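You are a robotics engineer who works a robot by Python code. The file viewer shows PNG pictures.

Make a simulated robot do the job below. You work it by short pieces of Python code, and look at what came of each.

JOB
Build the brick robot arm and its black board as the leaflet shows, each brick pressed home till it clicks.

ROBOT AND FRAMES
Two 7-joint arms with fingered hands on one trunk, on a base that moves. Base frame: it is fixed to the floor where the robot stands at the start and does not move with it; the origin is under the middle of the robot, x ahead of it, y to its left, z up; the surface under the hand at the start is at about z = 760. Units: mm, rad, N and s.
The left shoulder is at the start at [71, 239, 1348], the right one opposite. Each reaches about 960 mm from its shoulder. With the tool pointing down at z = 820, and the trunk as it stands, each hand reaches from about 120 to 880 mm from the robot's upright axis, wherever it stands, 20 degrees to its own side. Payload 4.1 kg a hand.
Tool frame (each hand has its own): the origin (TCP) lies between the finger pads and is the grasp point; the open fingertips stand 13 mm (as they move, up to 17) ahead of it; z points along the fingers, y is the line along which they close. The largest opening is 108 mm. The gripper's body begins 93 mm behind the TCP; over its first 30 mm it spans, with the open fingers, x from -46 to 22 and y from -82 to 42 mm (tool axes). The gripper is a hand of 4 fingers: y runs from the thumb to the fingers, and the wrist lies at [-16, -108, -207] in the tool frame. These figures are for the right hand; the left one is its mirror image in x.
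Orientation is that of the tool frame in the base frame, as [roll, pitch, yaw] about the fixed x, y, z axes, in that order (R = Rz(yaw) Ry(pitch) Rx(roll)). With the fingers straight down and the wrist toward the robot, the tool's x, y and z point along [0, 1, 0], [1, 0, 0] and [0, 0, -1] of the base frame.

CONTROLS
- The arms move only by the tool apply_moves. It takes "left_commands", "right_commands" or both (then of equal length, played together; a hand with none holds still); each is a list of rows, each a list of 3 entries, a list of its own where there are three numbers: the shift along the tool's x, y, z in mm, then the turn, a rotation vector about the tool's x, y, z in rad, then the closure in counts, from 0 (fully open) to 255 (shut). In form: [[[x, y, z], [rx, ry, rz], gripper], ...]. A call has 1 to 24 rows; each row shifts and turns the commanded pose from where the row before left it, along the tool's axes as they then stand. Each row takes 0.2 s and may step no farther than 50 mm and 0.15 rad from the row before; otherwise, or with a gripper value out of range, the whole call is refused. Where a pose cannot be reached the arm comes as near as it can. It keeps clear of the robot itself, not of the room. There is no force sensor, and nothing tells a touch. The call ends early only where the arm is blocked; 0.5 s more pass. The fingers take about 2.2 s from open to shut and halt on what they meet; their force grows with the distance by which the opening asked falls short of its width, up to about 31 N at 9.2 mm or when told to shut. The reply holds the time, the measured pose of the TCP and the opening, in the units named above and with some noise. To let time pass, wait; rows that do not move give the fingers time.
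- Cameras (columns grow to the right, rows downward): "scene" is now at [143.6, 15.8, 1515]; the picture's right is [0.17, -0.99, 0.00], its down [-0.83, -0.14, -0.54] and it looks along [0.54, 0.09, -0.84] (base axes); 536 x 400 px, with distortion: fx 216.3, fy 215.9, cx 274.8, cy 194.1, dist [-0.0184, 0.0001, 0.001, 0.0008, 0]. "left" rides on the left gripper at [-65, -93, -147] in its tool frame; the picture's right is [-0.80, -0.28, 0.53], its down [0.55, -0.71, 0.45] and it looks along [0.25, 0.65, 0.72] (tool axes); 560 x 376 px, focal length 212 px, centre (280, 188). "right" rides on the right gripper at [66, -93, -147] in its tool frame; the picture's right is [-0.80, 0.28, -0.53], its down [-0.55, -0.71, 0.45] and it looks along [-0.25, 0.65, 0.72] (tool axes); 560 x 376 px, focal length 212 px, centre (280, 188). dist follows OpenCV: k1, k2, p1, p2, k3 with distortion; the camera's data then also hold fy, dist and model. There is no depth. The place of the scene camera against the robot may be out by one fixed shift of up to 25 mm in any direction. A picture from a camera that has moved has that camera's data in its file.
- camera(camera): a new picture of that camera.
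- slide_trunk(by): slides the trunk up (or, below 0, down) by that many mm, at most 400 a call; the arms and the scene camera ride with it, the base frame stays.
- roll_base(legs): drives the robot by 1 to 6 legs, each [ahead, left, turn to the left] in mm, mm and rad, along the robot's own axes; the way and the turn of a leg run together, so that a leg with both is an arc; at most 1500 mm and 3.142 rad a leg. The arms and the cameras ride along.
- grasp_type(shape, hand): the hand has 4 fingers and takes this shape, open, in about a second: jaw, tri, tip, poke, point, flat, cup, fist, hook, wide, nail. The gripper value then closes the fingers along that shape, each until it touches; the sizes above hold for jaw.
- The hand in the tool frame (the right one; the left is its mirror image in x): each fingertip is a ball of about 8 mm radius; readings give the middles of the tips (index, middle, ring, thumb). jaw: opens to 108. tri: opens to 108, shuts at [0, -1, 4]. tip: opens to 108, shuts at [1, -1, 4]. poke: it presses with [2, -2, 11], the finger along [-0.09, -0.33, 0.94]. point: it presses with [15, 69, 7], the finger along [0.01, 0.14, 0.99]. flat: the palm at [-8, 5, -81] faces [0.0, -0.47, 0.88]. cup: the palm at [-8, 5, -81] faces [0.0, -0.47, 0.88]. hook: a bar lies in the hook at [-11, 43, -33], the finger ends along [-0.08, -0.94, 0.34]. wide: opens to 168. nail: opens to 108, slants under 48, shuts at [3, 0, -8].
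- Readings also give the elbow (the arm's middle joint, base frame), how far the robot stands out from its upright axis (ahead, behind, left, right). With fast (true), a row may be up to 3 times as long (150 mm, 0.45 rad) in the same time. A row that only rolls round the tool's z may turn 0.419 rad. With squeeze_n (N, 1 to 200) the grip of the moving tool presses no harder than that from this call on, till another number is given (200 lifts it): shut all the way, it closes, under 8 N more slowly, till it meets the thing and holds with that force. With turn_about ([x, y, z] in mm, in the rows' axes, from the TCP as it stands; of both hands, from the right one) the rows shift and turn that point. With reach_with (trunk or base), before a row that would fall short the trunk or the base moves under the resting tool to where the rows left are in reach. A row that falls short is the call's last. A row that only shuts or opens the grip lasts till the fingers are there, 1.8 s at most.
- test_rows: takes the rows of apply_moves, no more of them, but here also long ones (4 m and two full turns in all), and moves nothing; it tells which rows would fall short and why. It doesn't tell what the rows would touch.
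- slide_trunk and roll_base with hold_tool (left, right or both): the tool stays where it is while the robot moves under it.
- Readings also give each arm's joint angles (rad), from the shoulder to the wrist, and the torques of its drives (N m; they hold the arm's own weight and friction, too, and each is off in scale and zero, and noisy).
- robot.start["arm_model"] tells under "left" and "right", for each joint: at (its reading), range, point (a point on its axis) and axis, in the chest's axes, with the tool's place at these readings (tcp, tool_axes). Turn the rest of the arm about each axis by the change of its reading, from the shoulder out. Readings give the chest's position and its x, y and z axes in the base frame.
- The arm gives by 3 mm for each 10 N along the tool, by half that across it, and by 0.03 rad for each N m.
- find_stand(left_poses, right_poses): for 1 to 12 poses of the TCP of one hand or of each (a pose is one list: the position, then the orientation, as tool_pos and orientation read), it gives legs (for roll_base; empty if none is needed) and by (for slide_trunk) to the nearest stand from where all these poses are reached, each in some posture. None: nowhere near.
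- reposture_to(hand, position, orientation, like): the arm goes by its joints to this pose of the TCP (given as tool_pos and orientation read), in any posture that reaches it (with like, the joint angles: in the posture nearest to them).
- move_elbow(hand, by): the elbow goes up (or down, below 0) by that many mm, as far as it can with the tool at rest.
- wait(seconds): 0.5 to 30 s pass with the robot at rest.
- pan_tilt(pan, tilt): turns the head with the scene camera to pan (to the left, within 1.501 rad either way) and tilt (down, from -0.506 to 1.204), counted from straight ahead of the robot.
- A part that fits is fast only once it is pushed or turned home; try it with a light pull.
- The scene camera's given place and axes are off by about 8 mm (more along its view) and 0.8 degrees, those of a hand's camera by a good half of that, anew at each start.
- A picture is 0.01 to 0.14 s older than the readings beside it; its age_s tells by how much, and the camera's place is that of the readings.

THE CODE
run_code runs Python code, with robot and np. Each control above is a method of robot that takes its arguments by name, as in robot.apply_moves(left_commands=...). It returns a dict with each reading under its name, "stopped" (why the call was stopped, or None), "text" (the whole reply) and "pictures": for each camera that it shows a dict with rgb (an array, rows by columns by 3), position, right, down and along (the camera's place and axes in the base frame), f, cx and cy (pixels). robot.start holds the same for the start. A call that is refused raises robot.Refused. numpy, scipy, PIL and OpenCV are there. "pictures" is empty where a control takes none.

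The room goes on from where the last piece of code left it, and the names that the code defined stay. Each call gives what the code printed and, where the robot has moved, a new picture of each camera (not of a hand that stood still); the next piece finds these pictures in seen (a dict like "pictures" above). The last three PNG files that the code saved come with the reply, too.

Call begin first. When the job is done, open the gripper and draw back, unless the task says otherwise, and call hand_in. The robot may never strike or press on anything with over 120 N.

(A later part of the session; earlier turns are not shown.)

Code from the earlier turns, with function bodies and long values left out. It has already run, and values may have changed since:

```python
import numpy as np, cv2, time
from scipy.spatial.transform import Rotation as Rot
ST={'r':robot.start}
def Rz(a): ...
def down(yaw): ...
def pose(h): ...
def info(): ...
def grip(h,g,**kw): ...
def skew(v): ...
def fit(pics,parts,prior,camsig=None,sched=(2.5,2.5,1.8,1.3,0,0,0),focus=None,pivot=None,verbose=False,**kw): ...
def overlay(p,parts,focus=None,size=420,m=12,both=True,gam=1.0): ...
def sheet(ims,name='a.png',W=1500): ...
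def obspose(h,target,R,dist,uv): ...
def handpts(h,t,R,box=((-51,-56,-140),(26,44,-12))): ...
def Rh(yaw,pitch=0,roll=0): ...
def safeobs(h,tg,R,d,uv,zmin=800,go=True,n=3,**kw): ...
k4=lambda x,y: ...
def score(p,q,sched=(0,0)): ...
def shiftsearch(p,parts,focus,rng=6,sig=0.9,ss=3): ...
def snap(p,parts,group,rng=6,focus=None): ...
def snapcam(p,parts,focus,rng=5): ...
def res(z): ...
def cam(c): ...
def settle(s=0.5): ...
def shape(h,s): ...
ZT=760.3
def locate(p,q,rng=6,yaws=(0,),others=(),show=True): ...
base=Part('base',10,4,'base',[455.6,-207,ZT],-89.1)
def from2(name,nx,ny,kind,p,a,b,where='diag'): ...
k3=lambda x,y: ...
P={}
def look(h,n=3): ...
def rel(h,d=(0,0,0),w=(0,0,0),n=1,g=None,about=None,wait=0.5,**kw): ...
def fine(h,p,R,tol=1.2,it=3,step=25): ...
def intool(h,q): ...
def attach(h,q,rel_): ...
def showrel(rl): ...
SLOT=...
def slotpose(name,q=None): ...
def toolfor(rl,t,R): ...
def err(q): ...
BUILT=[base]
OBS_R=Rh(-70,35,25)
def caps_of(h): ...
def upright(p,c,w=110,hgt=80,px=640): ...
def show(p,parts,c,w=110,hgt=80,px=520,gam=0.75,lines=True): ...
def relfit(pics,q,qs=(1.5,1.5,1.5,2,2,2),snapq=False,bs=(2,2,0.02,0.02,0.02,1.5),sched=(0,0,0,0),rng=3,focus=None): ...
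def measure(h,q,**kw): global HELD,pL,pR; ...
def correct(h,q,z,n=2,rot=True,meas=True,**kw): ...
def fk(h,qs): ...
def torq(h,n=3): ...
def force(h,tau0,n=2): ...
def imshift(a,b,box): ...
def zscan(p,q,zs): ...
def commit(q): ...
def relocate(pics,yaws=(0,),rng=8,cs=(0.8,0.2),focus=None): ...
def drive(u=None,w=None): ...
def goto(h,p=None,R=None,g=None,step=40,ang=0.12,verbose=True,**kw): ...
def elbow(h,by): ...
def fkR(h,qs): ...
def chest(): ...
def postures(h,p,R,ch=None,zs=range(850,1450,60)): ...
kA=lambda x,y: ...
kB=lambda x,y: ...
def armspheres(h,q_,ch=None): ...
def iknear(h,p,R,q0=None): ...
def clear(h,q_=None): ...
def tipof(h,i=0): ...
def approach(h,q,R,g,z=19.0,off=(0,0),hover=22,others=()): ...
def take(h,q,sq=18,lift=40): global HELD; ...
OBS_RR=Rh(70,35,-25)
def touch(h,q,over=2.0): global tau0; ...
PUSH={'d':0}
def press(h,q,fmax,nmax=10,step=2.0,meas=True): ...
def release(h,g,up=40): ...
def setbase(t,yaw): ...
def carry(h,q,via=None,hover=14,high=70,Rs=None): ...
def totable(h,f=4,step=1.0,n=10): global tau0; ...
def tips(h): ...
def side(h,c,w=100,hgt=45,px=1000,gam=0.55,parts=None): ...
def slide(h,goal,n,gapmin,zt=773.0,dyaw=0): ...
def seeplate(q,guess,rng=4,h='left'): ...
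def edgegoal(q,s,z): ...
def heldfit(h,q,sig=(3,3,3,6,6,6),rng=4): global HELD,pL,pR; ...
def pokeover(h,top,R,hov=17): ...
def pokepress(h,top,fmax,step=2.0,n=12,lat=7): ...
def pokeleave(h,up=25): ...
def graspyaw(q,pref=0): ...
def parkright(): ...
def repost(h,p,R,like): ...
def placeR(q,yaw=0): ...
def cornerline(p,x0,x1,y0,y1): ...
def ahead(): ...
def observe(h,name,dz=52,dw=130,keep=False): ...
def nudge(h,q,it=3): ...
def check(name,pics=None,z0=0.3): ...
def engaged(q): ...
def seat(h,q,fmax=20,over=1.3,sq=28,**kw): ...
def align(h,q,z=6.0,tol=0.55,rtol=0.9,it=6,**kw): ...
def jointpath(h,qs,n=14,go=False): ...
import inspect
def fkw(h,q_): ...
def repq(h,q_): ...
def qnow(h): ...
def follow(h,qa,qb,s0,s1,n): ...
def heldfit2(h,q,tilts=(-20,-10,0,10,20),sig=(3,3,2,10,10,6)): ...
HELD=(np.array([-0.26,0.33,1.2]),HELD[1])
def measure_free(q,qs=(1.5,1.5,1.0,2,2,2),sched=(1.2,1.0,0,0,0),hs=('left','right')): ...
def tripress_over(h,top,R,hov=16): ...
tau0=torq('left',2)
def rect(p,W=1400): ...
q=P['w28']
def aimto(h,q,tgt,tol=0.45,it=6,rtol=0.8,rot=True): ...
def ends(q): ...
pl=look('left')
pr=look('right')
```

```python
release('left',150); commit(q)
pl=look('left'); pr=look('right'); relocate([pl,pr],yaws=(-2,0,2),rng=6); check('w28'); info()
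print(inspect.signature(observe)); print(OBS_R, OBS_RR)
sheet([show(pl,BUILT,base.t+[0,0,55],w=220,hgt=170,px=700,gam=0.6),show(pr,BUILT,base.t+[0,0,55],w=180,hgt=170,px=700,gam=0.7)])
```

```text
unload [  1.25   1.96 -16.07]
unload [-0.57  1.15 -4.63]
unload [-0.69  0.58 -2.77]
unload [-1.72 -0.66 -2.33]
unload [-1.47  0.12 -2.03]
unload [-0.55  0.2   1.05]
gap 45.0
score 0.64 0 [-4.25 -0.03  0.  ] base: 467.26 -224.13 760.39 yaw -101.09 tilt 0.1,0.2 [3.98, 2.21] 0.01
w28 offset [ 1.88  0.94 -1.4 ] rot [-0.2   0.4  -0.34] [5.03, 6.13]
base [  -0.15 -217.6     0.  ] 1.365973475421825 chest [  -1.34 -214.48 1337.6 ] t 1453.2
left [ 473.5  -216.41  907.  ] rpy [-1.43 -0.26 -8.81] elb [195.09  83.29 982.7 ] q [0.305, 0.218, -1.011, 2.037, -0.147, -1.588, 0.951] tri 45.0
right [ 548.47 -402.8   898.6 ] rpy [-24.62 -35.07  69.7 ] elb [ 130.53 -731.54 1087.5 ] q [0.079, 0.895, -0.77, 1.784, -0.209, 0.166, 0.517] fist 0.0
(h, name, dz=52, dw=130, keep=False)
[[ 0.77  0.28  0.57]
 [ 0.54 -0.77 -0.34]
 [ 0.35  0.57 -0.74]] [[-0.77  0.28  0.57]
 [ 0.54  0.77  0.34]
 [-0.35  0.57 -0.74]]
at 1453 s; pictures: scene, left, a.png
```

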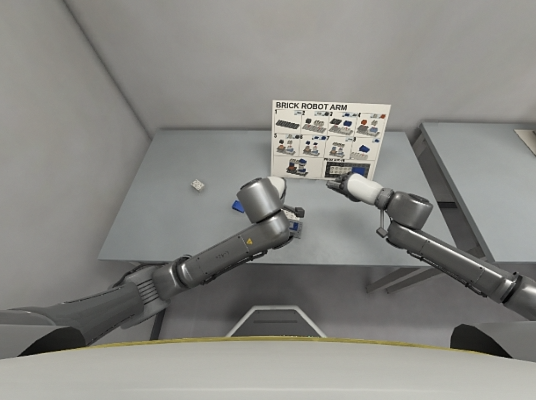

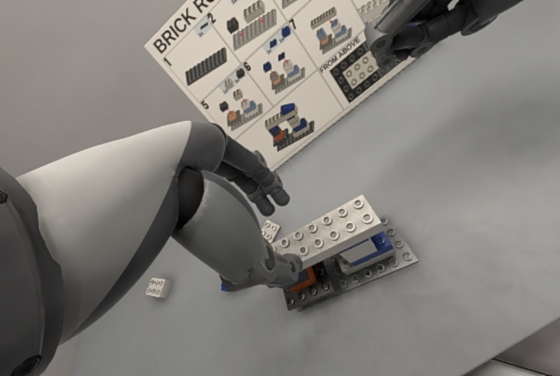

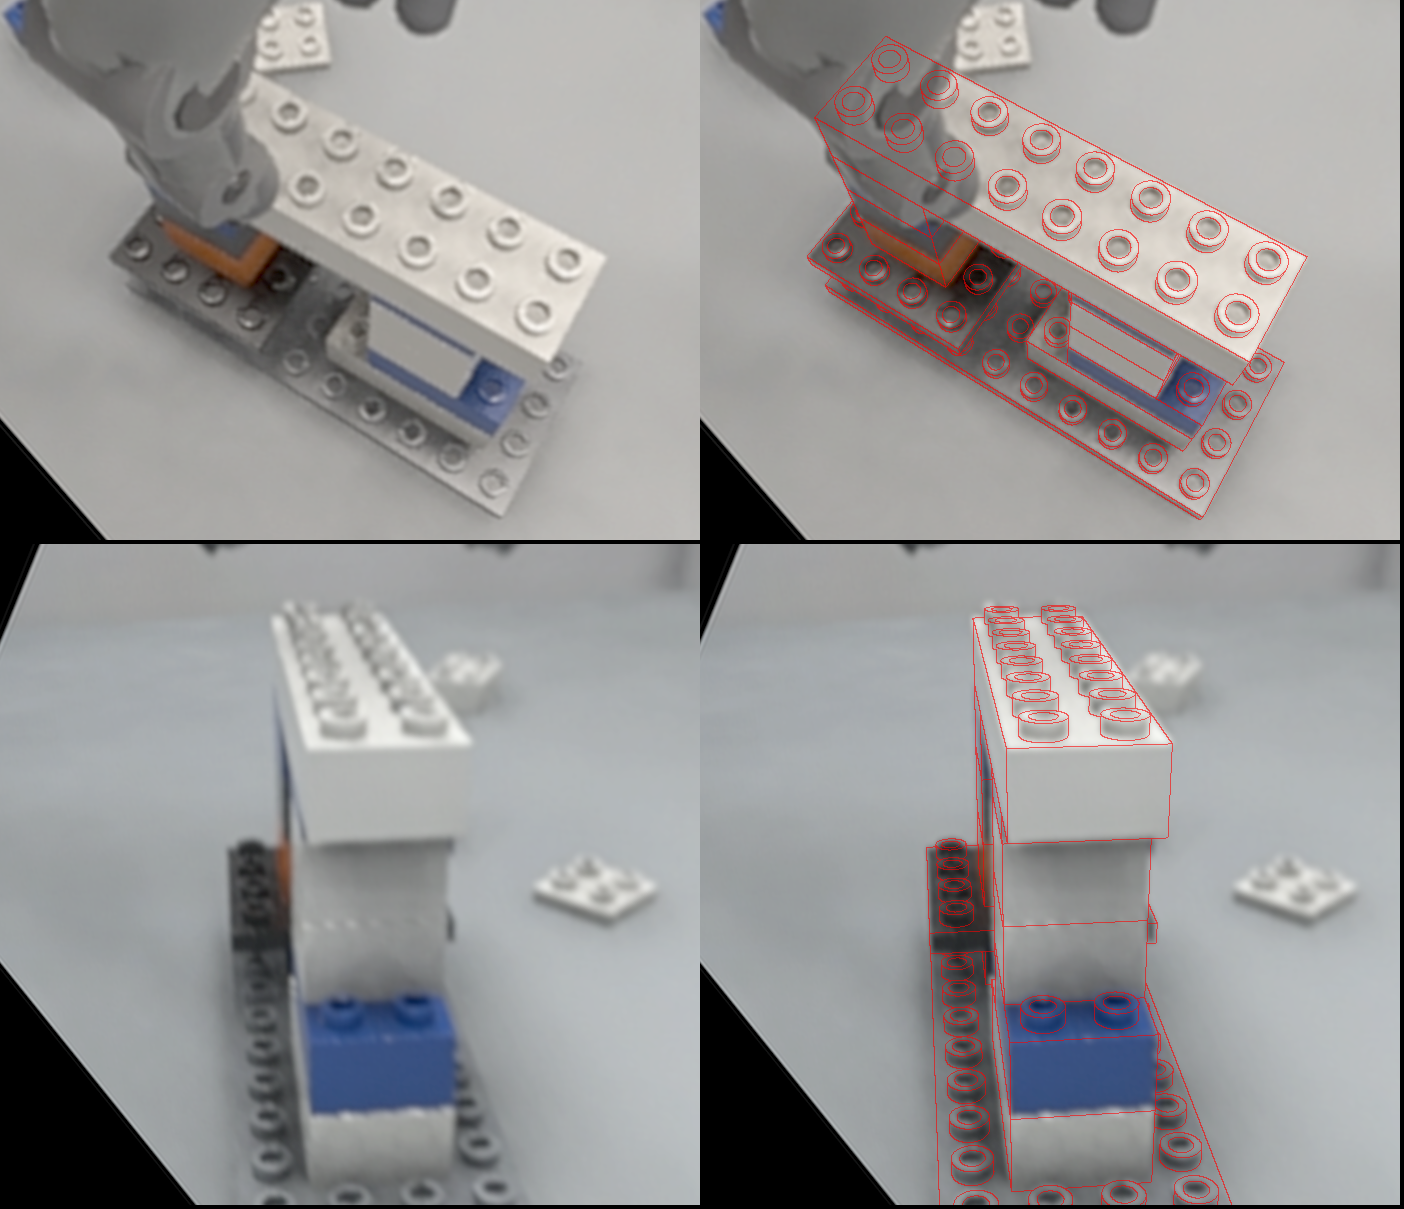

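```python
def repress(h,q,x,fmax=21,zb=17,yo=0.8):
    global tau0
    R=down(base.yaw+90); gp=q.t+q.R@[x,0,0]+R@[0,yo,0]
    grip(h,135,squeeze_n=20)
    fine(h,gp+[0,0,40],R,tol=1.2,step=15,it=2); fine(h,gp+[0,0,zb],R,tol=1.0,step=10)
    grip(h,255,squeeze_n=7); settle(0.5); tau0=torq(h,2); PUSH['d']=0
    grip(h,255,squeeze_n=26); settle(0.5); print(ST['r'][h+'_finger_gap'],force(h,tau0))
    press(h,q,fmax,meas=False)
    release(h,150)
    pl=look('left'); pr=look('right'); relocate([pl,pr] if h=='left' else [pr,pl],yaws=(-2,0,2),rng=6); return pl,pr
pl,pr=repress('left',q,-46)
sheet([show(pl,BUILT,base.t+[0,0,55],w=220,hgt=170,px=700,gam=0.6)])
```

```text
left fine 2 err [-0.28  0.65  0.67] [ 0.16 -0.07 -0.48]
left fine 3 err [ 0.43 -0.74  1.17] [-0.09  0.11  0.03]
23.3 [ 1.11 -0.08 -0.18]
0 F [ 0.63  1.1  -5.21] dz -0.4 23.3 [3.9, 3.9, 2.6]
1 F [ 0.41  1.69 -7.02] dz -0.6 23.3 [3.9, 3.9, 2.6]
2 F [ 1.31  1.32 -9.87] dz -0.7 23.5 [3.9, 3.9, 3.1]
3 F [  3.59  -1.66 -14.71] dz -1.2 23.4 [3.9, 4.8, 3.1]
4 F [  3.19  -0.44 -19.05] dz -1.6 23.5 [3.9, 4.8, 3.1]
5 F [  2.29  -0.66 -21.31] dz -1.7 23.0 [3.9, 4.8, 3.1]
unload [ -0.66  -1.46 -10.53]
unload [ 0.01  0.38 -2.61]
unload [ 0.05 -0.68 -2.17]
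unload [ 0.04 -0.54  0.36]
gap 42.8
score 0.64 0 [-0.76  1.17  0.  ] base: 465.69 -223.40 760.39 yaw -101.87 tilt 0.1,0.2 [4.66, 2.3] 0.02
at 1489 s; pictures: scene, left, a.png
```

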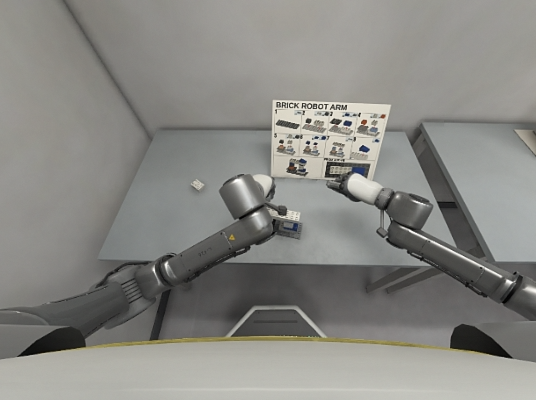

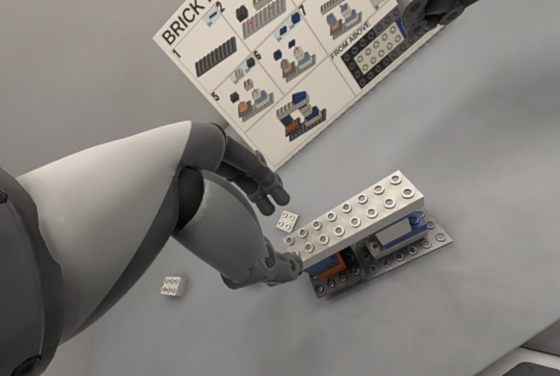

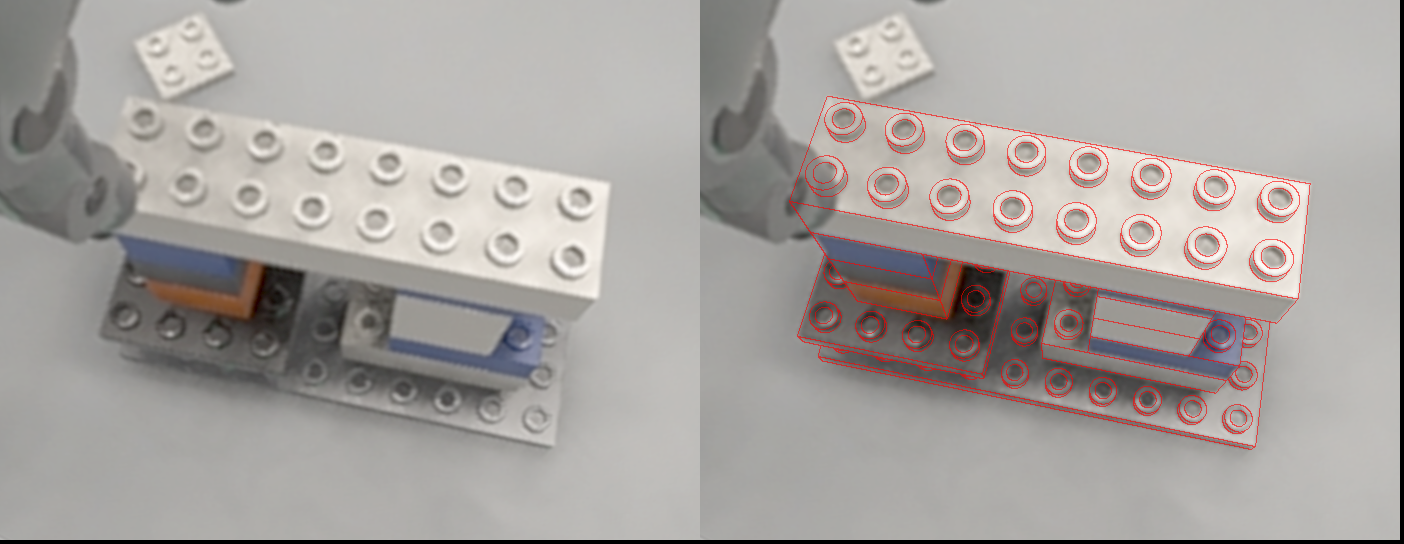

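```python
pl,pr=repress('left',q,30)
print(P['slope'], SLOT['slope'], P['slope'].h, vars(P['slope']).keys())
```

```text
left fine 2 err [ 0.09 -0.42  0.43] [ 0.09  0.13 -0.16]
left fine 3 err [1.29 0.03 0.83] [0.2  0.4  0.36]
24.1 [-0.43 -0.23  0.82]
0 F [ 0.26  0.14 -3.38] dz -0.4 23.6 [4.4, 3.8, 2.7]
1 F [ 0.59 -0.56 -7.06] dz -0.4 23.7 [4.4, 3.8, 2.7]
2 F [ 0.42 -0.9  -9.2 ] dz -0.6 23.7 [3.9, 3.8, 2.7]
3 F [  1.13  -2.37 -15.2 ] dz -2.7 23.9 [4.5, 4.0, 2.7]
4 F [ -0.68  -2.81 -17.13] dz -3.0 24.6 [4.5, 4.0, 2.7]
5 F [ -0.5   -3.37 -21.06] dz -1.2 24.7 [4.5, 4.0, 2.7]
unload [ 0.01  1.59 -7.42]
unload [ 0.21 -0.18 -3.73]
unload [-0.51 -0.07  0.65]
gap 43.7
score 0.66 0 [2.37 1.1  0.  ] base: 466.87 -222.76 760.40 yaw -101.96 tilt 0.1,0.2 [2.8, 2.4] 0.02
slope: 545.08 -66.76 760.15 yaw -112.42 tilt -0.0,0.0 (40, 108.8) 19.2 dict_keys(['name', 'nx', 'ny', 'kind', 't', 'R', 'group'])
at 1524 s; pictures: scene, left
```

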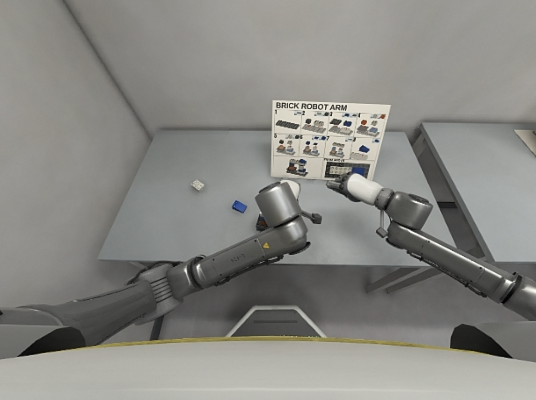

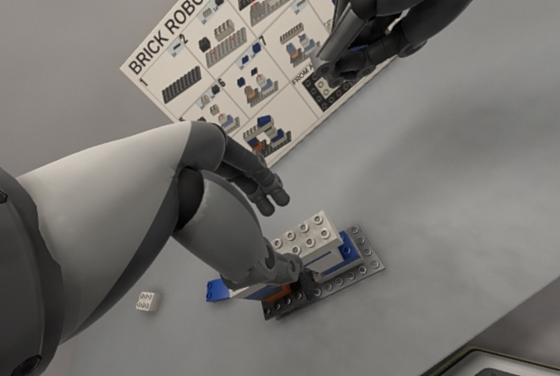

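```python
q=P['slope']; t,R=pose('left'); goto('left',np.r_[t[:2],ZT+165],R)
R=down(q.yaw+90); gp=q.t+q.R@[-5,0,0]
grip('left',132,squeeze_n=18)
goto('left',gp+[0,0,165],R); goto('left',gp+[0,0,48],R,step=30); settle(); clear('left')
p=look('left'); locate(p,q,rng=8,yaws=(-3,0,3)); info()
sheet([show(p,[q],q.t,w=110,hgt=90,px=700,gam=0.6)])
```

```text
left at [ 461.94 -251.66  923.3 ] err [ 1.57  1.28 -2.  ] rot [-0.  0.  2.] gap 43.4
left at [546.13 -65.05 925.1 ] err [-0.86 -2.91 -0.04] rot [0. 4. 2.] gap 49.8
left at [548.3  -59.97 810.9 ] err [1.32 2.16 2.76] rot [-7. -3.  0.] gap 49.8
slope: 546.02 -67.89 760.15 yaw -112.34 tilt -0.1,0.0 score 0.78 [np.float64(1.31)] last [ 0. -0. -0.]
base [  -0.15 -217.6     0.  ] 1.365973475421825 chest [   0.16 -212.45 1339.2 ] t 1529.5
left [548.18 -60.35 811.1 ] rpy [ -0.23  -0.38 -22.4 ] elb [ 180.16  199.49 1017.2 ] q [0.267, 0.539, -0.826, 1.831, 0.213, -1.019, 0.593] tri 49.8
right [ 547.8  -401.95  898.9 ] rpy [-24.73 -35.16  69.74] elb [ 130.29 -732.62 1087.3 ] q [0.079, 0.895, -0.768, 1.782, -0.209, 0.168, 0.515] fist 0.0
at 1529 s; pictures: scene, left, a.png
```

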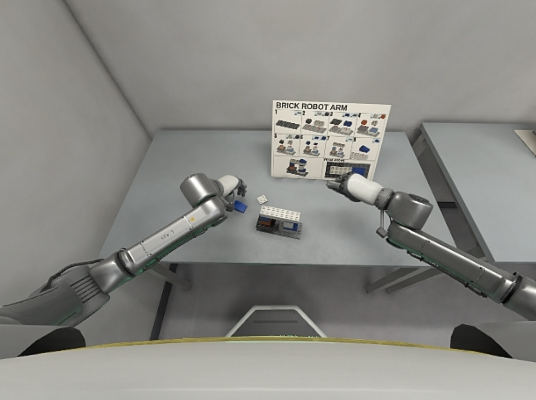

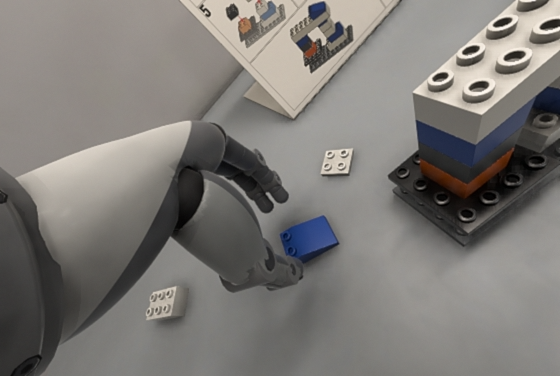

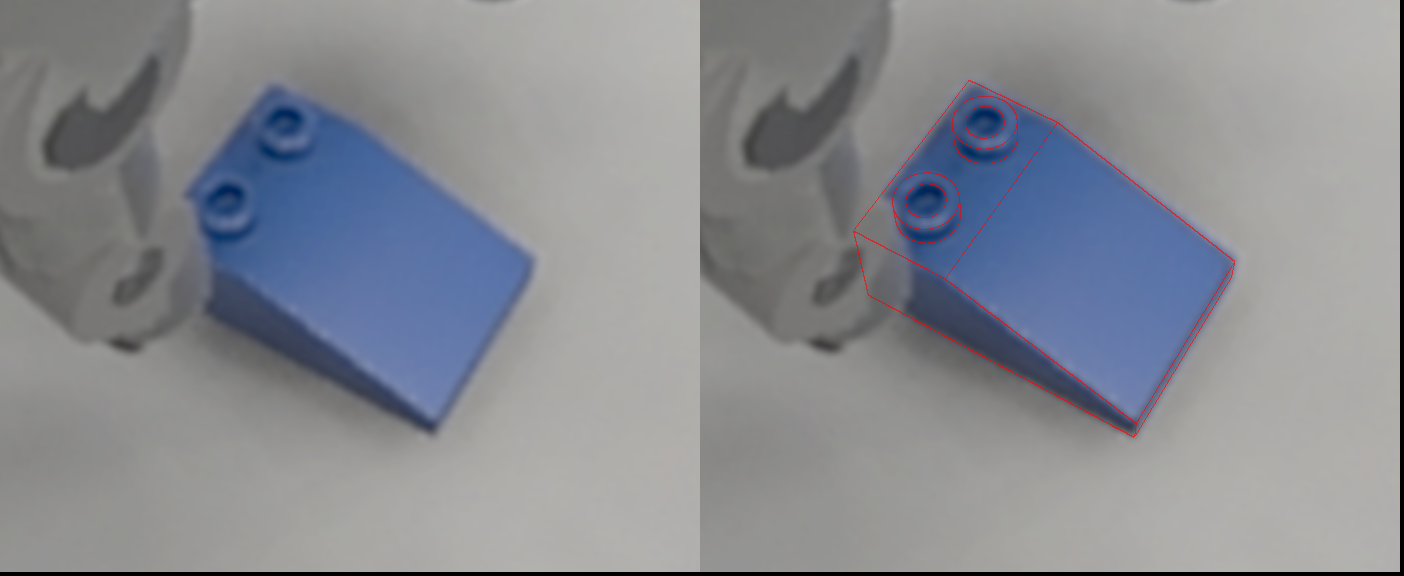

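```python
R=down(q.yaw+90); gp=q.t+q.R@[-6,0,0]+R@[0,1.0,0]; gp[2]=ZT
fine('left',gp+[0,0,32],R,tol=1.0,step=15)
p=look('left'); locate(p,q,rng=3); gp=q.t+q.R@[-6,0,0]+R@[0,1.0,0]; gp[2]=ZT
fine('left',gp+[0,0,15.2],R,tol=0.9,step=8,it=4); print(intool('left',q)[0])
take('left',q,16,35); print(HELD); info()
p=look('left'); sheet([show(p,[q],q.t,w=110,hgt=90,px=700,gam=0.6)])
```

```text
left fine 3 err [1.04 2.32 0.  ] [-0.01  0.29 -0.06]
slope: 545.03 -67.23 759.99 yaw -112.23 tilt -0.1,0.1 score 0.70 [np.float64(1.18)] last [-0.   -0.    0.02]
left fine 4 err [-0.15 -0.88 -1.3 ] [-0.25  0.14  0.  ]
[-5.05 -1.17 14.24]
gap 26.1 [[-9.2, 20.3, 4.3], [9.4, 20.0, 5.3], [27.9, -6.7, -69.3], [0.0, -22.8, 2.7]]
gap 26.1
(array([ 0.  , -1.03,  0.  ]), np.float64(0.7446904774821501))
slope: 543.16 -67.21 798.44 yaw -111.11 tilt -1.5,3.6 [np.float64(1.0)] in tool [-6.4  -3.37 10.59] rot [ -2.81  -2.41 -88.76]
(array([-6.4 , -3.37, 10.59]), array([[-1.  ,  0.02,  0.04],
       [ 0.02,  1.  ,  0.05],
       [-0.04,  0.05, -1.  ]]))
base [  -0.15 -217.6     0.  ] 1.365973475421825 chest [   0.16 -212.45 1339.2 ] t 1543.0
left [548.73 -62.53 809.  ] rpy [ -0.29   0.03 -22.34] elb [ 181.6   198.39 1017.7 ] q [0.267, 0.532, -0.822, 1.824, 0.218, -1.028, 0.585] tri 26.1
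right [ 547.8  -401.95  898.9 ] rpy [-24.71 -35.11  69.71] elb [ 130.29 -732.62 1087.3 ] q [0.079, 0.895, -0.768, 1.782, -0.209, 0.168, 0.515] fist 0.0
at 1543 s; pictures: scene, left, a.png
```

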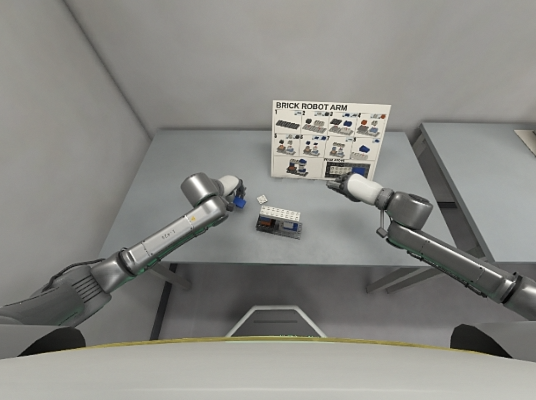

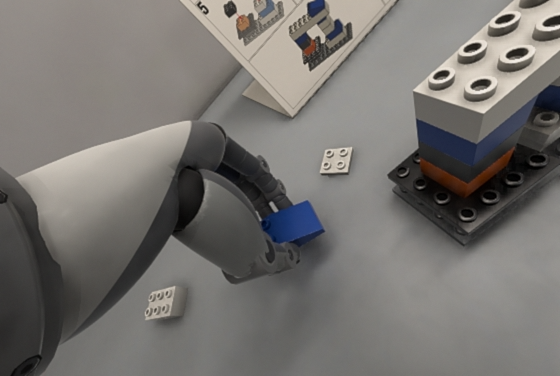

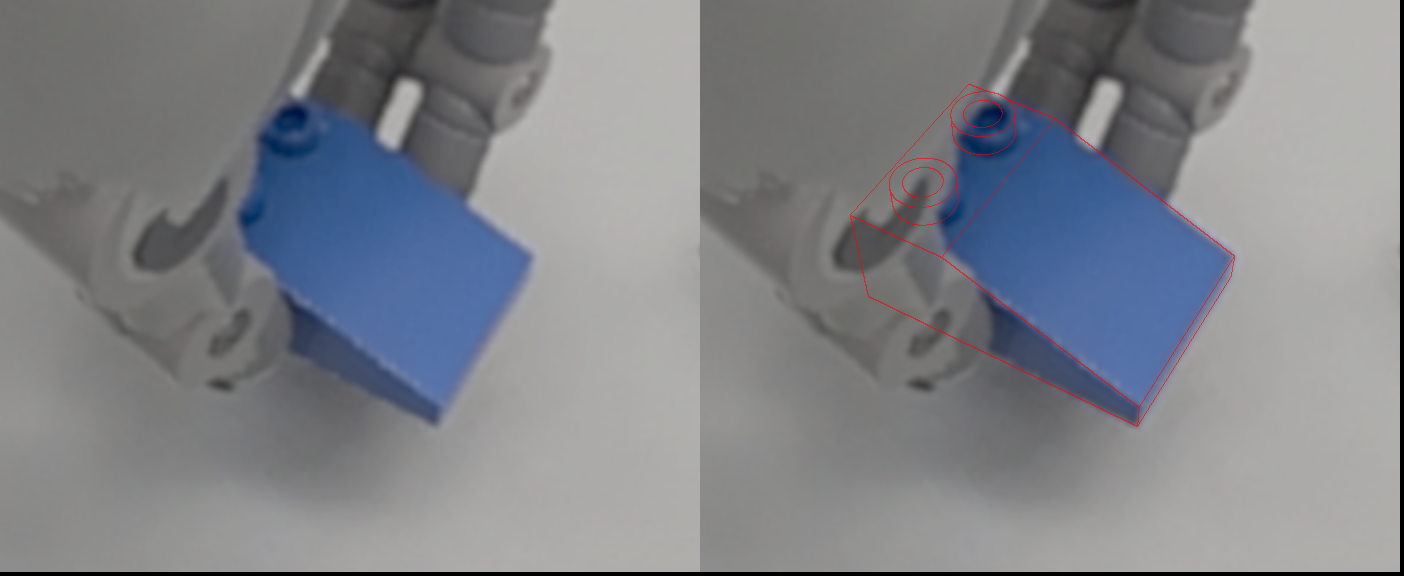

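```python
HELD=(np.array([-5.6,-1.8,13.5]),down(0).T@Rz(-89.3))
print(HELD[1])
t,R=pose('left'); goto('left',np.r_[t[:2],ZT+175],R,step=30)
observe('right','slope',dz=42,dw=140); 
Rs=base.R.copy(); ts=slotpose('slope',q)[0]; print(ts, Rot.from_matrix(slotpose('slope',q)[1]).as_euler('xyz',degrees=True))
tt,RR=toolfor(HELD,ts+[0,0,50],Rs); print(tt,RR[:,2]); goto('left',tt,RR,step=25)
tt,RR=toolfor(HELD,ts+[0,0,16],Rs); fine('left',tt,RR,step=12)
attach('left',q,HELD)
o=measure('left',q,qs=(3,3,3,4,4,4),sched=(2.0,1.8,1.3,1.0,0,0,0)); o=measure('left',q); info(); print(intool('left',q))
pl=look('left'); pr=look('right')
for p in (pl,pr): snapcam(p,BUILT+[q],[b.name for b in BUILT+[q]],3)
sheet([show(pl,BUILT+[q],q.t+[0,0,-10],w=120,hgt=95,px=700,gam=0.6),show(pr,BUILT+[q],q.t+[0,-10,-10],w=110,hgt=90,px=700,gam=0.7)])
```

```text
[[-1.    0.01  0.  ]
 [ 0.01  1.    0.  ]
 [ 0.    0.   -1.  ]]
left at [549.25 -63.54 936.4 ] err [ 0.51 -1.01  1.1 ] rot [-0. -1.  0.] gap 26.1
right leaflet 217 palm | back wall 450 palm | side wall 869 palm | table 148 fore [0.075, 0.918, -0.764, 1.819, -0.211, 0.157, 0.525]
[ 458.99 -262.05  869.17] [  -0.23    0.04 -101.96]
[ 462.02 -257.01  932.66] [-0.  0. -1.]
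left at [ 461.02 -259.36  934.6 ] err [-1.   -2.35  1.94] rot [ 4.  2. -0.] gap 25.0
left fine 2 err [-0.   -0.89  0.54] [-0.2   0.31  0.4 ]
slope err [ 2.1  -2.37 15.9 ] rot [-1.37  0.67 -0.59] rms [1.89, 1.75] last 0.07 | base [ 466.88 -222.66] -101.83
slope err [ 2.1  -2.34 15.9 ] rot [-1.37  0.68 -0.61] rms [1.8, 1.89] last 0.15 | base [ 467.13 -222.73] -101.84
base [  -0.15 -217.6     0.  ] 1.365973475421825 chest [   0.01 -213.24 1337.7 ] t 1551.2
left [ 462.02 -257.89  899.2 ] rpy [ -0.23   0.49 -12.26] elb [216.97  67.14 985.1 ] q [0.374, 0.18, -1.107, 1.972, -0.127, -1.6, 0.998] tri 24.3
right [ 544.77 -402.23  911.3 ] rpy [-25.15 -35.34  70.55] elb [ 128.35 -740.19 1089.2 ] q [0.077, 0.92, -0.766, 1.82, -0.211, 0.154, 0.527] fist 0.0
(array([-6.38,  0.93, 14.14]), array([[-1.  , -0.  ,  0.02],
       [-0.  ,  1.  ,  0.  ],
       [-0.02,  0.  , -1.  ]]))
at 1551 s; pictures: scene, right, left, a.png
```

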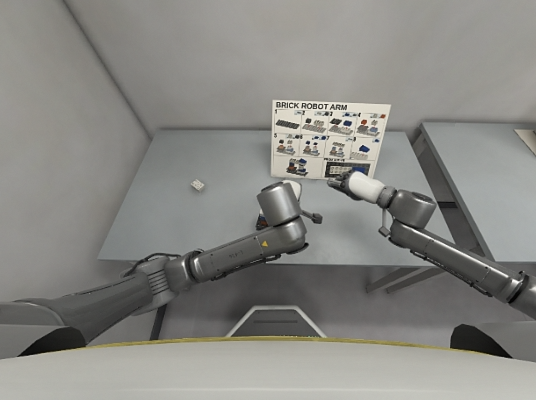

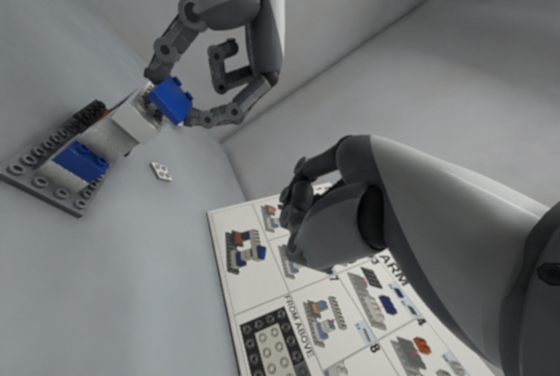

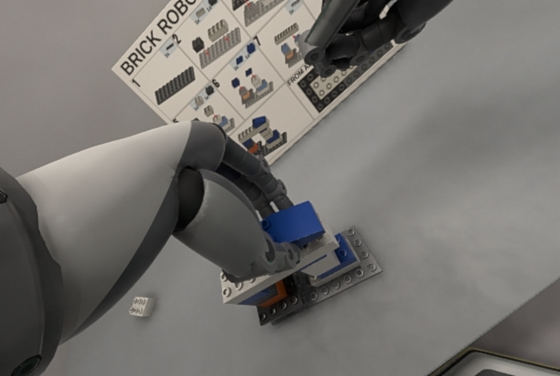

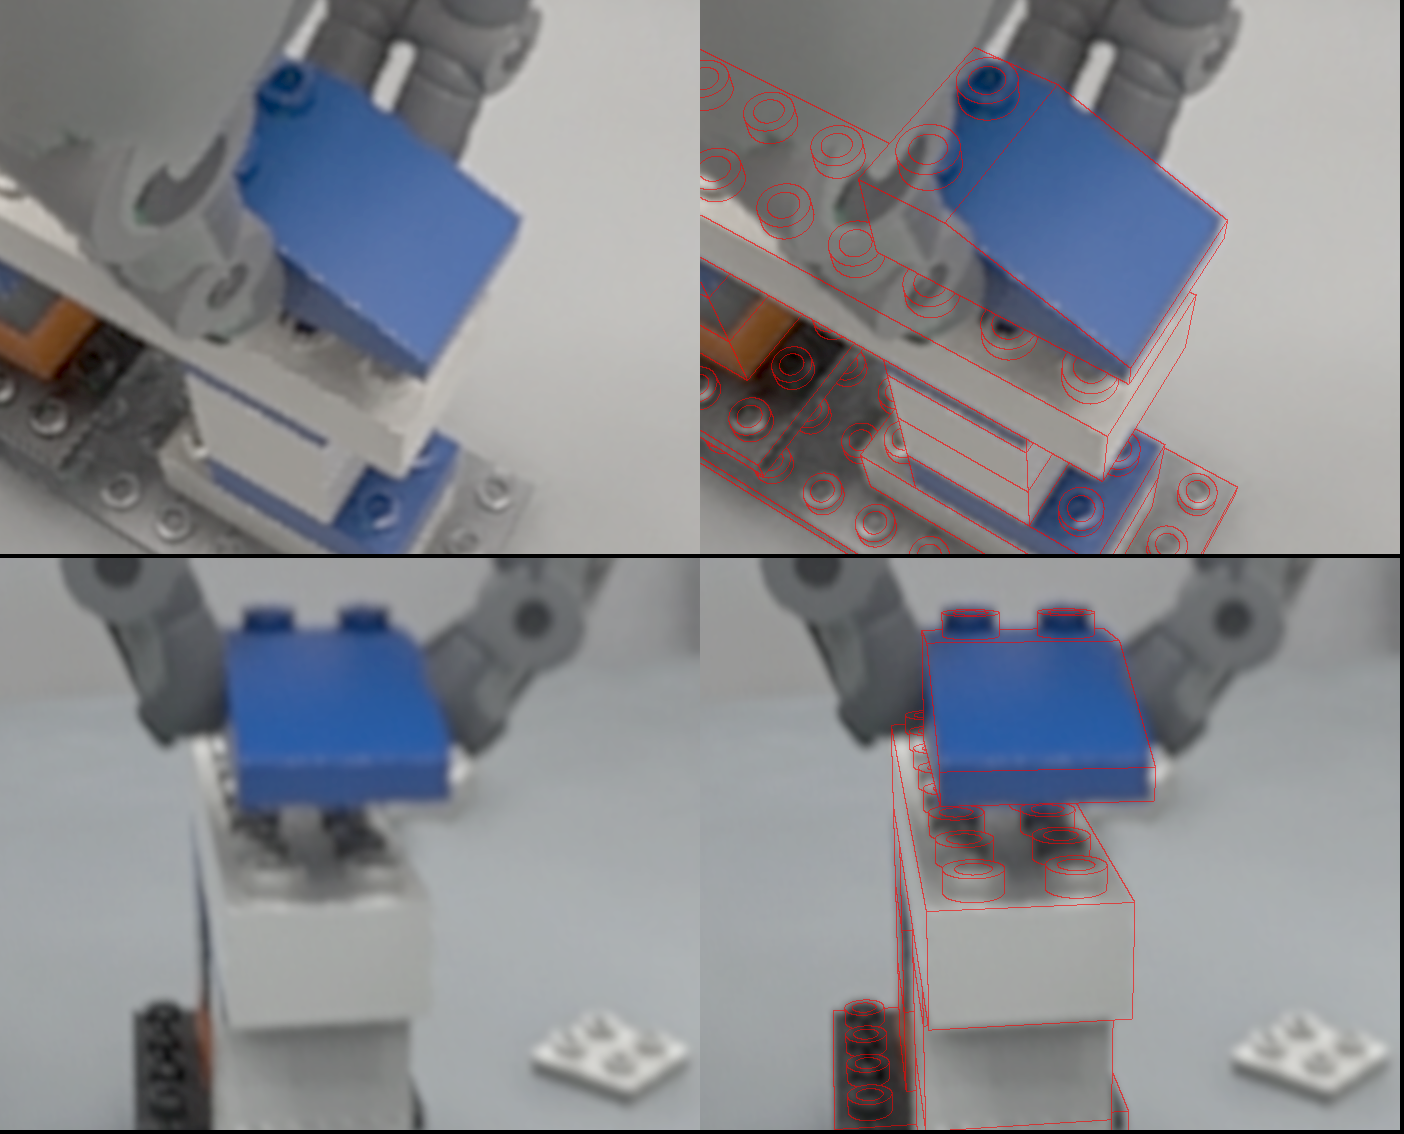

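```python
def aimto(h,q,tgt,tol=0.45,it=6,rtol=0.8,rot=True):
    for i in range(it):
        e,w=err(q); d=np.array(tgt)-e
        if np.abs(d[:2]).max()<tol and abs(d[2])<0.9 and (not rot or np.abs(w).max()<rtol): return True
        rel(h,d=d,w=-w*0.7*(1 if rot else 0),about=q.t.copy()); measure(h,q,sched=(1.5,1.0,0,0,0,0))
    return False
print(aimto('left',q,(0,0,8.0),tol=0.9,rtol=0.7,it=4))
print(aimto('left',q,(0,0,5.4),tol=0.45,rtol=0.9,it=6))
touch('left',q,1.5); print(engaged(q))
pl=look('left'); pr=look('right')
for p in (pl,pr): snapcam(p,BUILT+[q],[b.name for b in BUILT+[q]],3)
sheet([show(pl,BUILT+[q],q.t+[0,0,-0],w=90,hgt=70,px=700,gam=0.6),show(pr,BUILT+[q],q.t+[0,-10,-0],w=80,hgt=62,px=700,gam=0.7)])
```

```text
slope err [ 0.52 -1.44 12.57] rot [ 1.13  3.6  -1.67] rms [2.08, 1.86] last 0.39 | base [ 467.62 -222.63] -101.89
slope err [-1.36 -1.93  9.65] rot [-0.73  6.44  1.98] rms [1.99, 1.89] last 0.56 | base [ 468.32 -222.53] -101.98
slope err [-3.73 -1.17  8.6 ] rot [-0.26  9.32  3.3 ] rms [1.63, 1.65] last 0.5 | base [ 469.04 -222.54] -102.03
slope err [-3.39 -2.2   8.17] rot [-0.62  5.64  3.47] rms [1.73, 1.44] last 0.2 | base [ 470.74 -220.68] -102.94
False
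slope err [-3.57 -2.24  7.18] rot [0.08 3.22 2.54] rms [1.89, 1.4] last 0.3 | base [ 473.32 -218.67] -104.02
slope err [-3.44 -1.92  8.74] rot [4.11 0.91 2.81] rms [3.29, 1.42] last 0.5 | base [ 476.57 -217.81] -106.09
slope err [-1.15 -1.56  9.36] rot [ 8.4  -1.29 -0.6 ] rms [3.15, 1.4] last 0.27 | base [ 479.14 -215.78] -106.59
slope err [-0.53 -0.91 12.14] rot [16.31 -2.95 -0.85] rms [3.37, 1.39] last 0.82 | base [ 480.71 -214.75] -106.42
Traceback (most recent call last):
  File "code194", line 8, in <module>
    print(aimto('left',q,(0,0,5.4),tol=0.45,rtol=0.9,it=6))
          ~~~~~^^^^^^^^^^^^^^^^^^^^^^^^^^^^^^^^^^^^^^^^^^^
  File "code194", line 5, in aimto
    rel(h,d=d,w=-w*0.7*(1 if rot else 0),about=q.t.copy()); measure(h,q,sched=(1.5,1.0,0,0,0,0))
    ~~~^^^^^^^^^^^^^^^^^^^^^^^^^^^^^^^^^^^^^^^^^^^^^^^^^^^
Refused: row 1 steps farther than a row can; nothing moved
at 1561 s; pictures: scene, left
```

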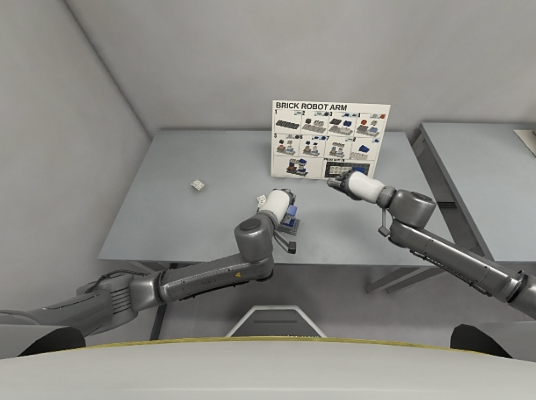

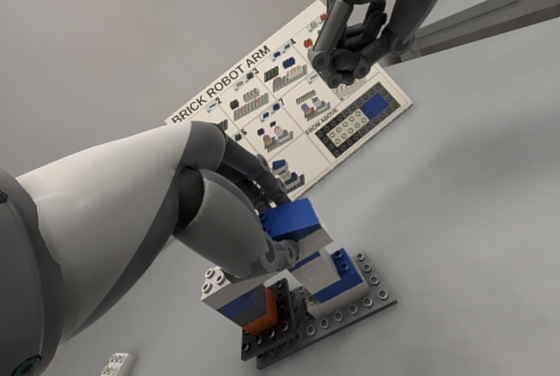

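```python
info(); print(ST['r']['left_fingertips']); print(q, intool('left',q), HELD)
pl=look('left',4); pr=look('right',4)
sheet([show(pl,BUILT+[q],q.t+[0,0,-30],w=200,hgt=170,px=700,gam=0.6),show(pr,BUILT+[q],q.t+[0,-10,-40],w=180,hgt=180,px=700,gam=0.7)])
```

```text
base [  -0.15 -217.6     0.  ] 1.365973475421825 chest [  -2.68 -214.05 1338.6 ] t 1561.1
left [ 473.87 -244.4   879.5 ] rpy [ -2.97 -22.07 -18.42] elb [178.84 140.72 990.6 ] q [0.278, 0.384, -1.229, 1.916, -0.527, -1.077, 1.216] tri 28.0
right [ 544.45 -401.92  911.9 ] rpy [-25.34 -35.25  70.46] elb [ 133.11 -738.16 1091.4 ] q [0.08, 0.918, -0.768, 1.815, -0.209, 0.157, 0.527] fist 0.0
[[-9.7, 22.2, 3.5], [8.5, 21.6, 5.1], [26.9, -4.3, -71.1], [0.5, -19.9, 2.9]]
slope: 469.26 -254.22 881.30 yaw -107.56 tilt 16.4,-2.9 (array([-10.88,  -0.5 ,  -1.59]), array([[-0.94,  0.05, -0.33],
       [-0.09,  0.91,  0.4 ],
       [ 0.32,  0.41, -0.86]])) (array([-10.88,  -0.5 ,  -1.59]), array([[-0.94,  0.05, -0.33],
       [-0.09,  0.91,  0.4 ],
       [ 0.32,  0.41, -0.86]]))
at 1561 s; pictures: a.png
```

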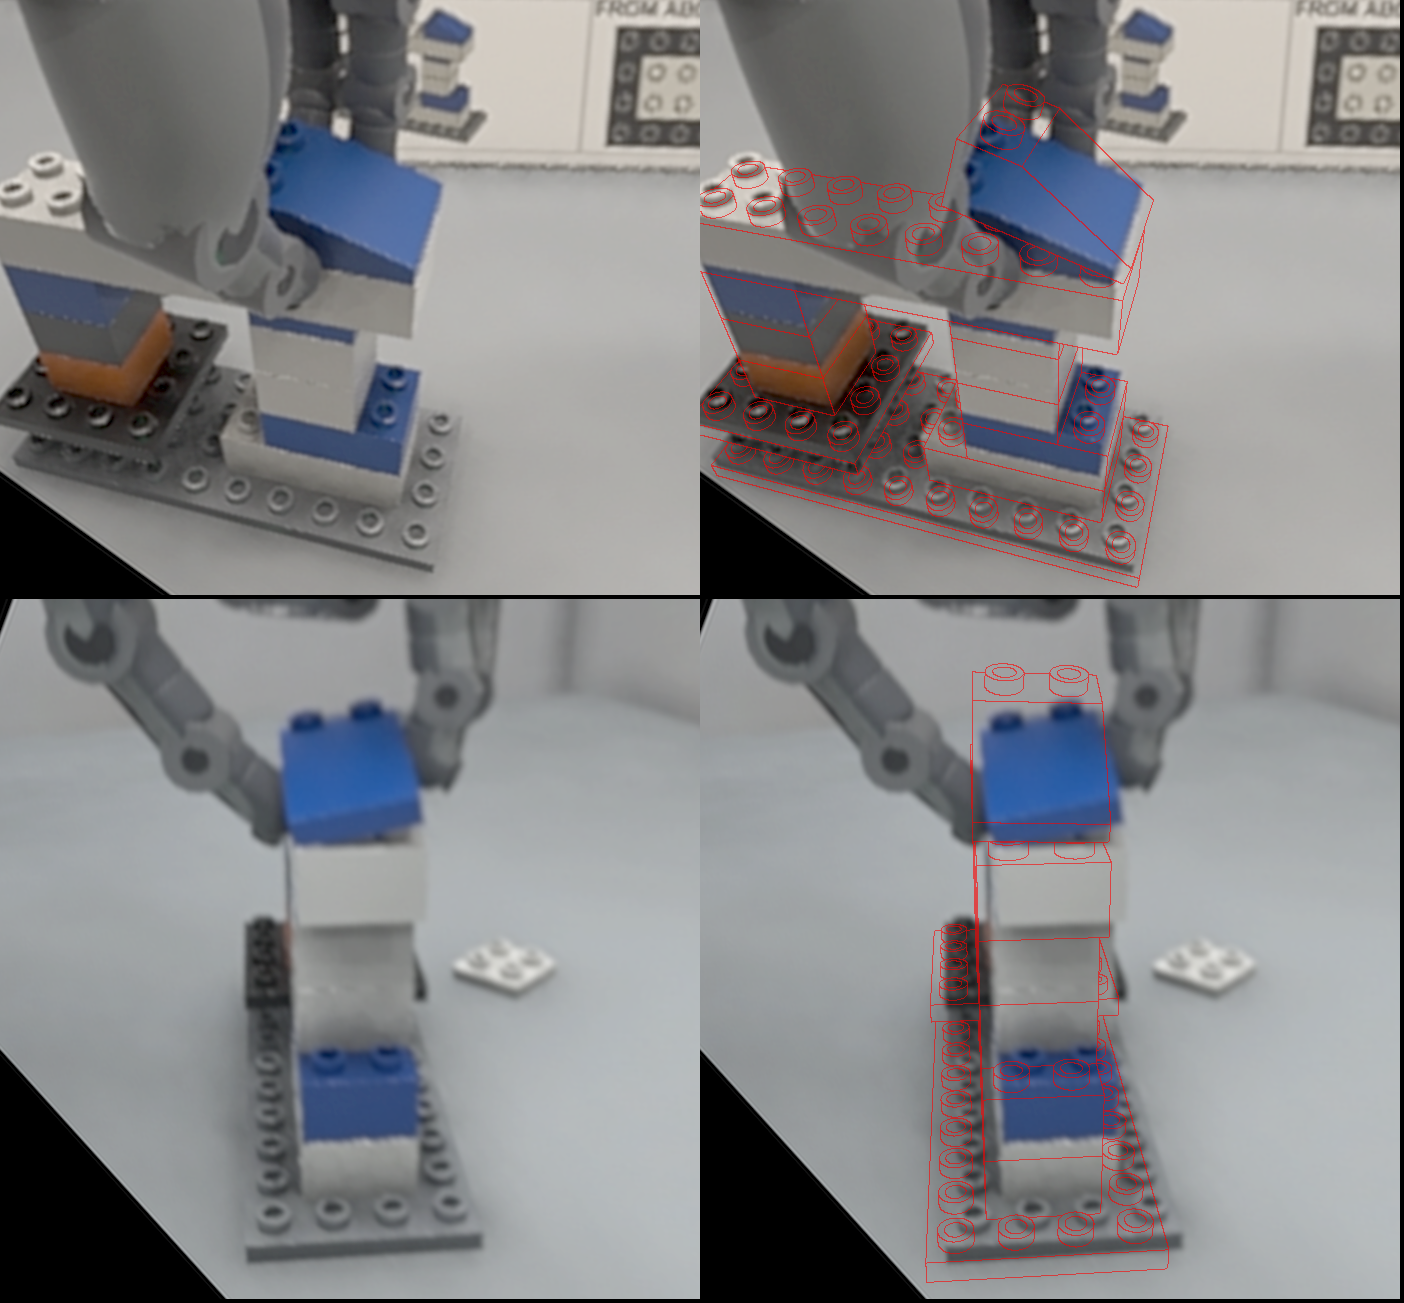

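```python
pl=look('left',4); pr=look('right',4)
relocate([pl,pr],yaws=(-3,-1.5,0,1.5,3),rng=8)
print(base)
ts,Rs=slotpose('slope',q); best=None
for a in (0,-6,-11,-16):
    c=q.copy(); c.t=ts+[0,0,4.0]; c.R=Rs@Rot.from_rotvec([np.radians(a),0,0]).as_matrix()
    if a==-6: print(c)
    for sgn in (1,-1):
        c=q.copy(); c.t=ts+[0,0,4.0]; c.R=Rs@Rot.from_rotvec([sgn*np.radians(a),0,0]).as_matrix()
        ps=[dict(pl),dict(pr)]
        for b in BUILT: b.group='base'
        c.group='slope'
        o=fit(ps,BUILT+[c],{'slope':(2,2,2,4,4,3)},sched=(1.8,1.3,1.0,0,0,0),focus=['slope','w28'])
        s=sum(o['rms']); print(sgn*a,err(c),o['rms'])
        if best is None or s<best[0]: best=(s,c)
        if a==0: break
q.t,q.R=best[1].t,best[1].R; print(err(q),intool('left',q))
sheet([show(pl,BUILT+[q],q.t+[0,0,-5],w=100,hgt=80,px=700,gam=0.6),show(pr,BUILT+[q],q.t+[0,-10,-5],w=90,hgt=75,px=700,gam=0.7)])
```

```text
score 0.53 0 [4.72 1.12 0.  ] base: 485.63 -212.74 760.39 yaw -106.11 tilt 0.1,0.2 [1.37, 2.08] 0.06
base: 485.63 -212.74 760.39 yaw -106.11 tilt 0.1,0.2
0 (array([ 0.53, -0.45,  3.33]), array([ -5.47, -10.37,  -2.22])) [np.float64(1.41), np.float64(1.52)]
slope: 474.93 -251.34 873.17 yaw -106.11 tilt 1.8,6.0
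-6 (array([ 1.56, -0.9 ,  4.18]), array([-3.45, -4.95,  0.19])) [np.float64(1.92), np.float64(2.19)]
6 (array([ 0.27, -0.8 ,  3.36]), array([ -5.46, -10.32,  -2.42])) [np.float64(1.42), np.float64(1.51)]
-11 (array([-0.03, -0.81,  5.34]), array([-2.2 ,  1.68,  0.04])) [np.float64(1.95), np.float64(2.32)]
11 (array([ 0.31, -0.79,  3.36]), array([ -5.47, -10.37,  -2.4 ])) [np.float64(1.41), np.float64(1.51)]
-16 (array([ 1.33, -0.6 ,  6.76]), array([ 2.27,  1.74, -1.59])) [np.float64(1.86), np.float64(2.31)]
16 (array([ 0.28, -0.82,  3.36]), array([ -5.47, -10.37,  -2.42])) [np.float64(1.41), np.float64(1.52)]
(array([ 0.31, -0.79,  3.36]), array([ -5.47, -10.37,  -2.4 ])) (array([-6.49,  0.85,  8.21]), array([[-1.  ,  0.01, -0.01],
       [ 0.01,  0.98,  0.19],
       [ 0.02,  0.19, -0.98]]))
at 1561 s; pictures: a.png
```

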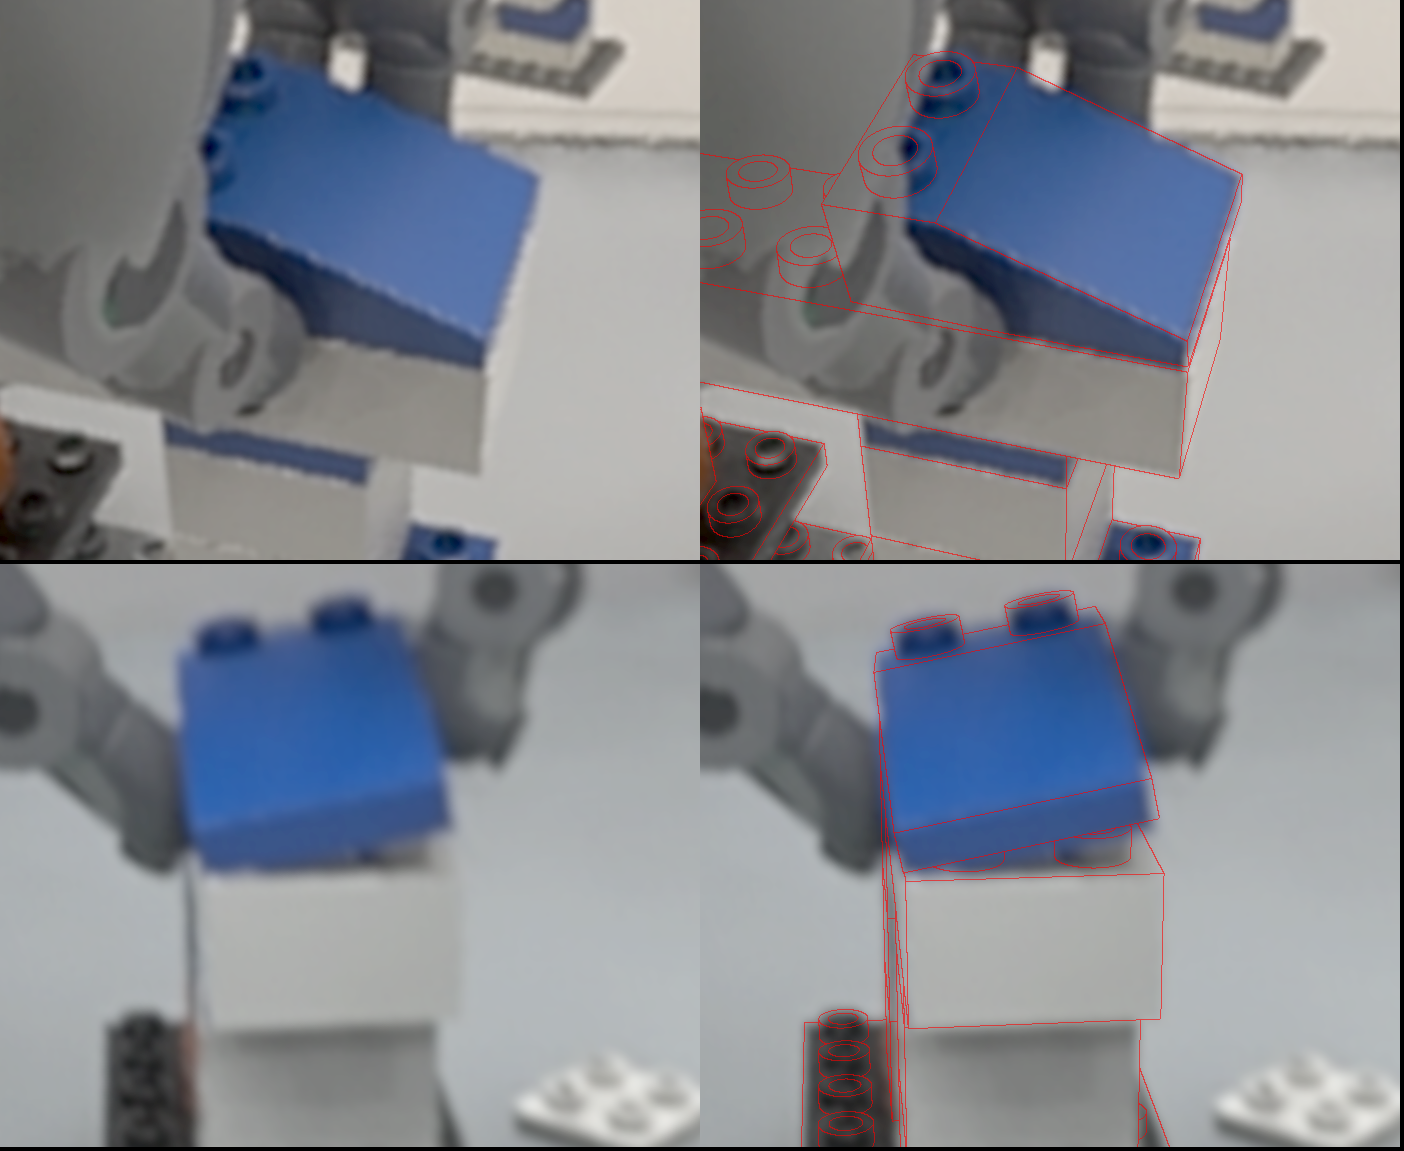

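```python
HELD=intool('left',q)
tau0=torq('left',2); t0=pose('left')[0]
for i in range(3):
    rel('left',d=(0,0,1.5)); print(force('left',tau0),pose('left')[0]-t0)
def both(q,qs=(1.5,1.5,1.5,3,3,2),bs=(2,2,0.5,1.0,1.0,1.5)):
    pics=[look('left'),look('right')]; relfit(pics,q,qs=qs,bs=bs,sched=(1.5,1.0,0,0,0)); print('   ',base); return pics
import copy
KEEP=[(b,b.t.copy(),b.R.copy()) for b in BUILT]
pl,pr=both(q)
sheet([show(pr,BUILT+[q],q.t+[0,-10,-45],w=170,hgt=180,px=700,gam=0.7)])
```

```text
[-1.13 -0.48  3.61] [-0.48  1.1   0.5 ]
[-1.83 -0.71  5.46] [0.24 1.71 0.1 ]
[-2.23 -0.34  9.15] [1.54 1.81 0.7 ]
slope err [ 0.18 -0.46  3.39] rot [ -5.25 -10.07  -2.07] rms [1.18, 1.7] last 0.27 | base [ 485.59 -212.79] -105.85
    base: 485.59 -212.79 760.39 yaw -105.85 tilt 0.1,0.3
at 1569 s; pictures: scene, a.png
```

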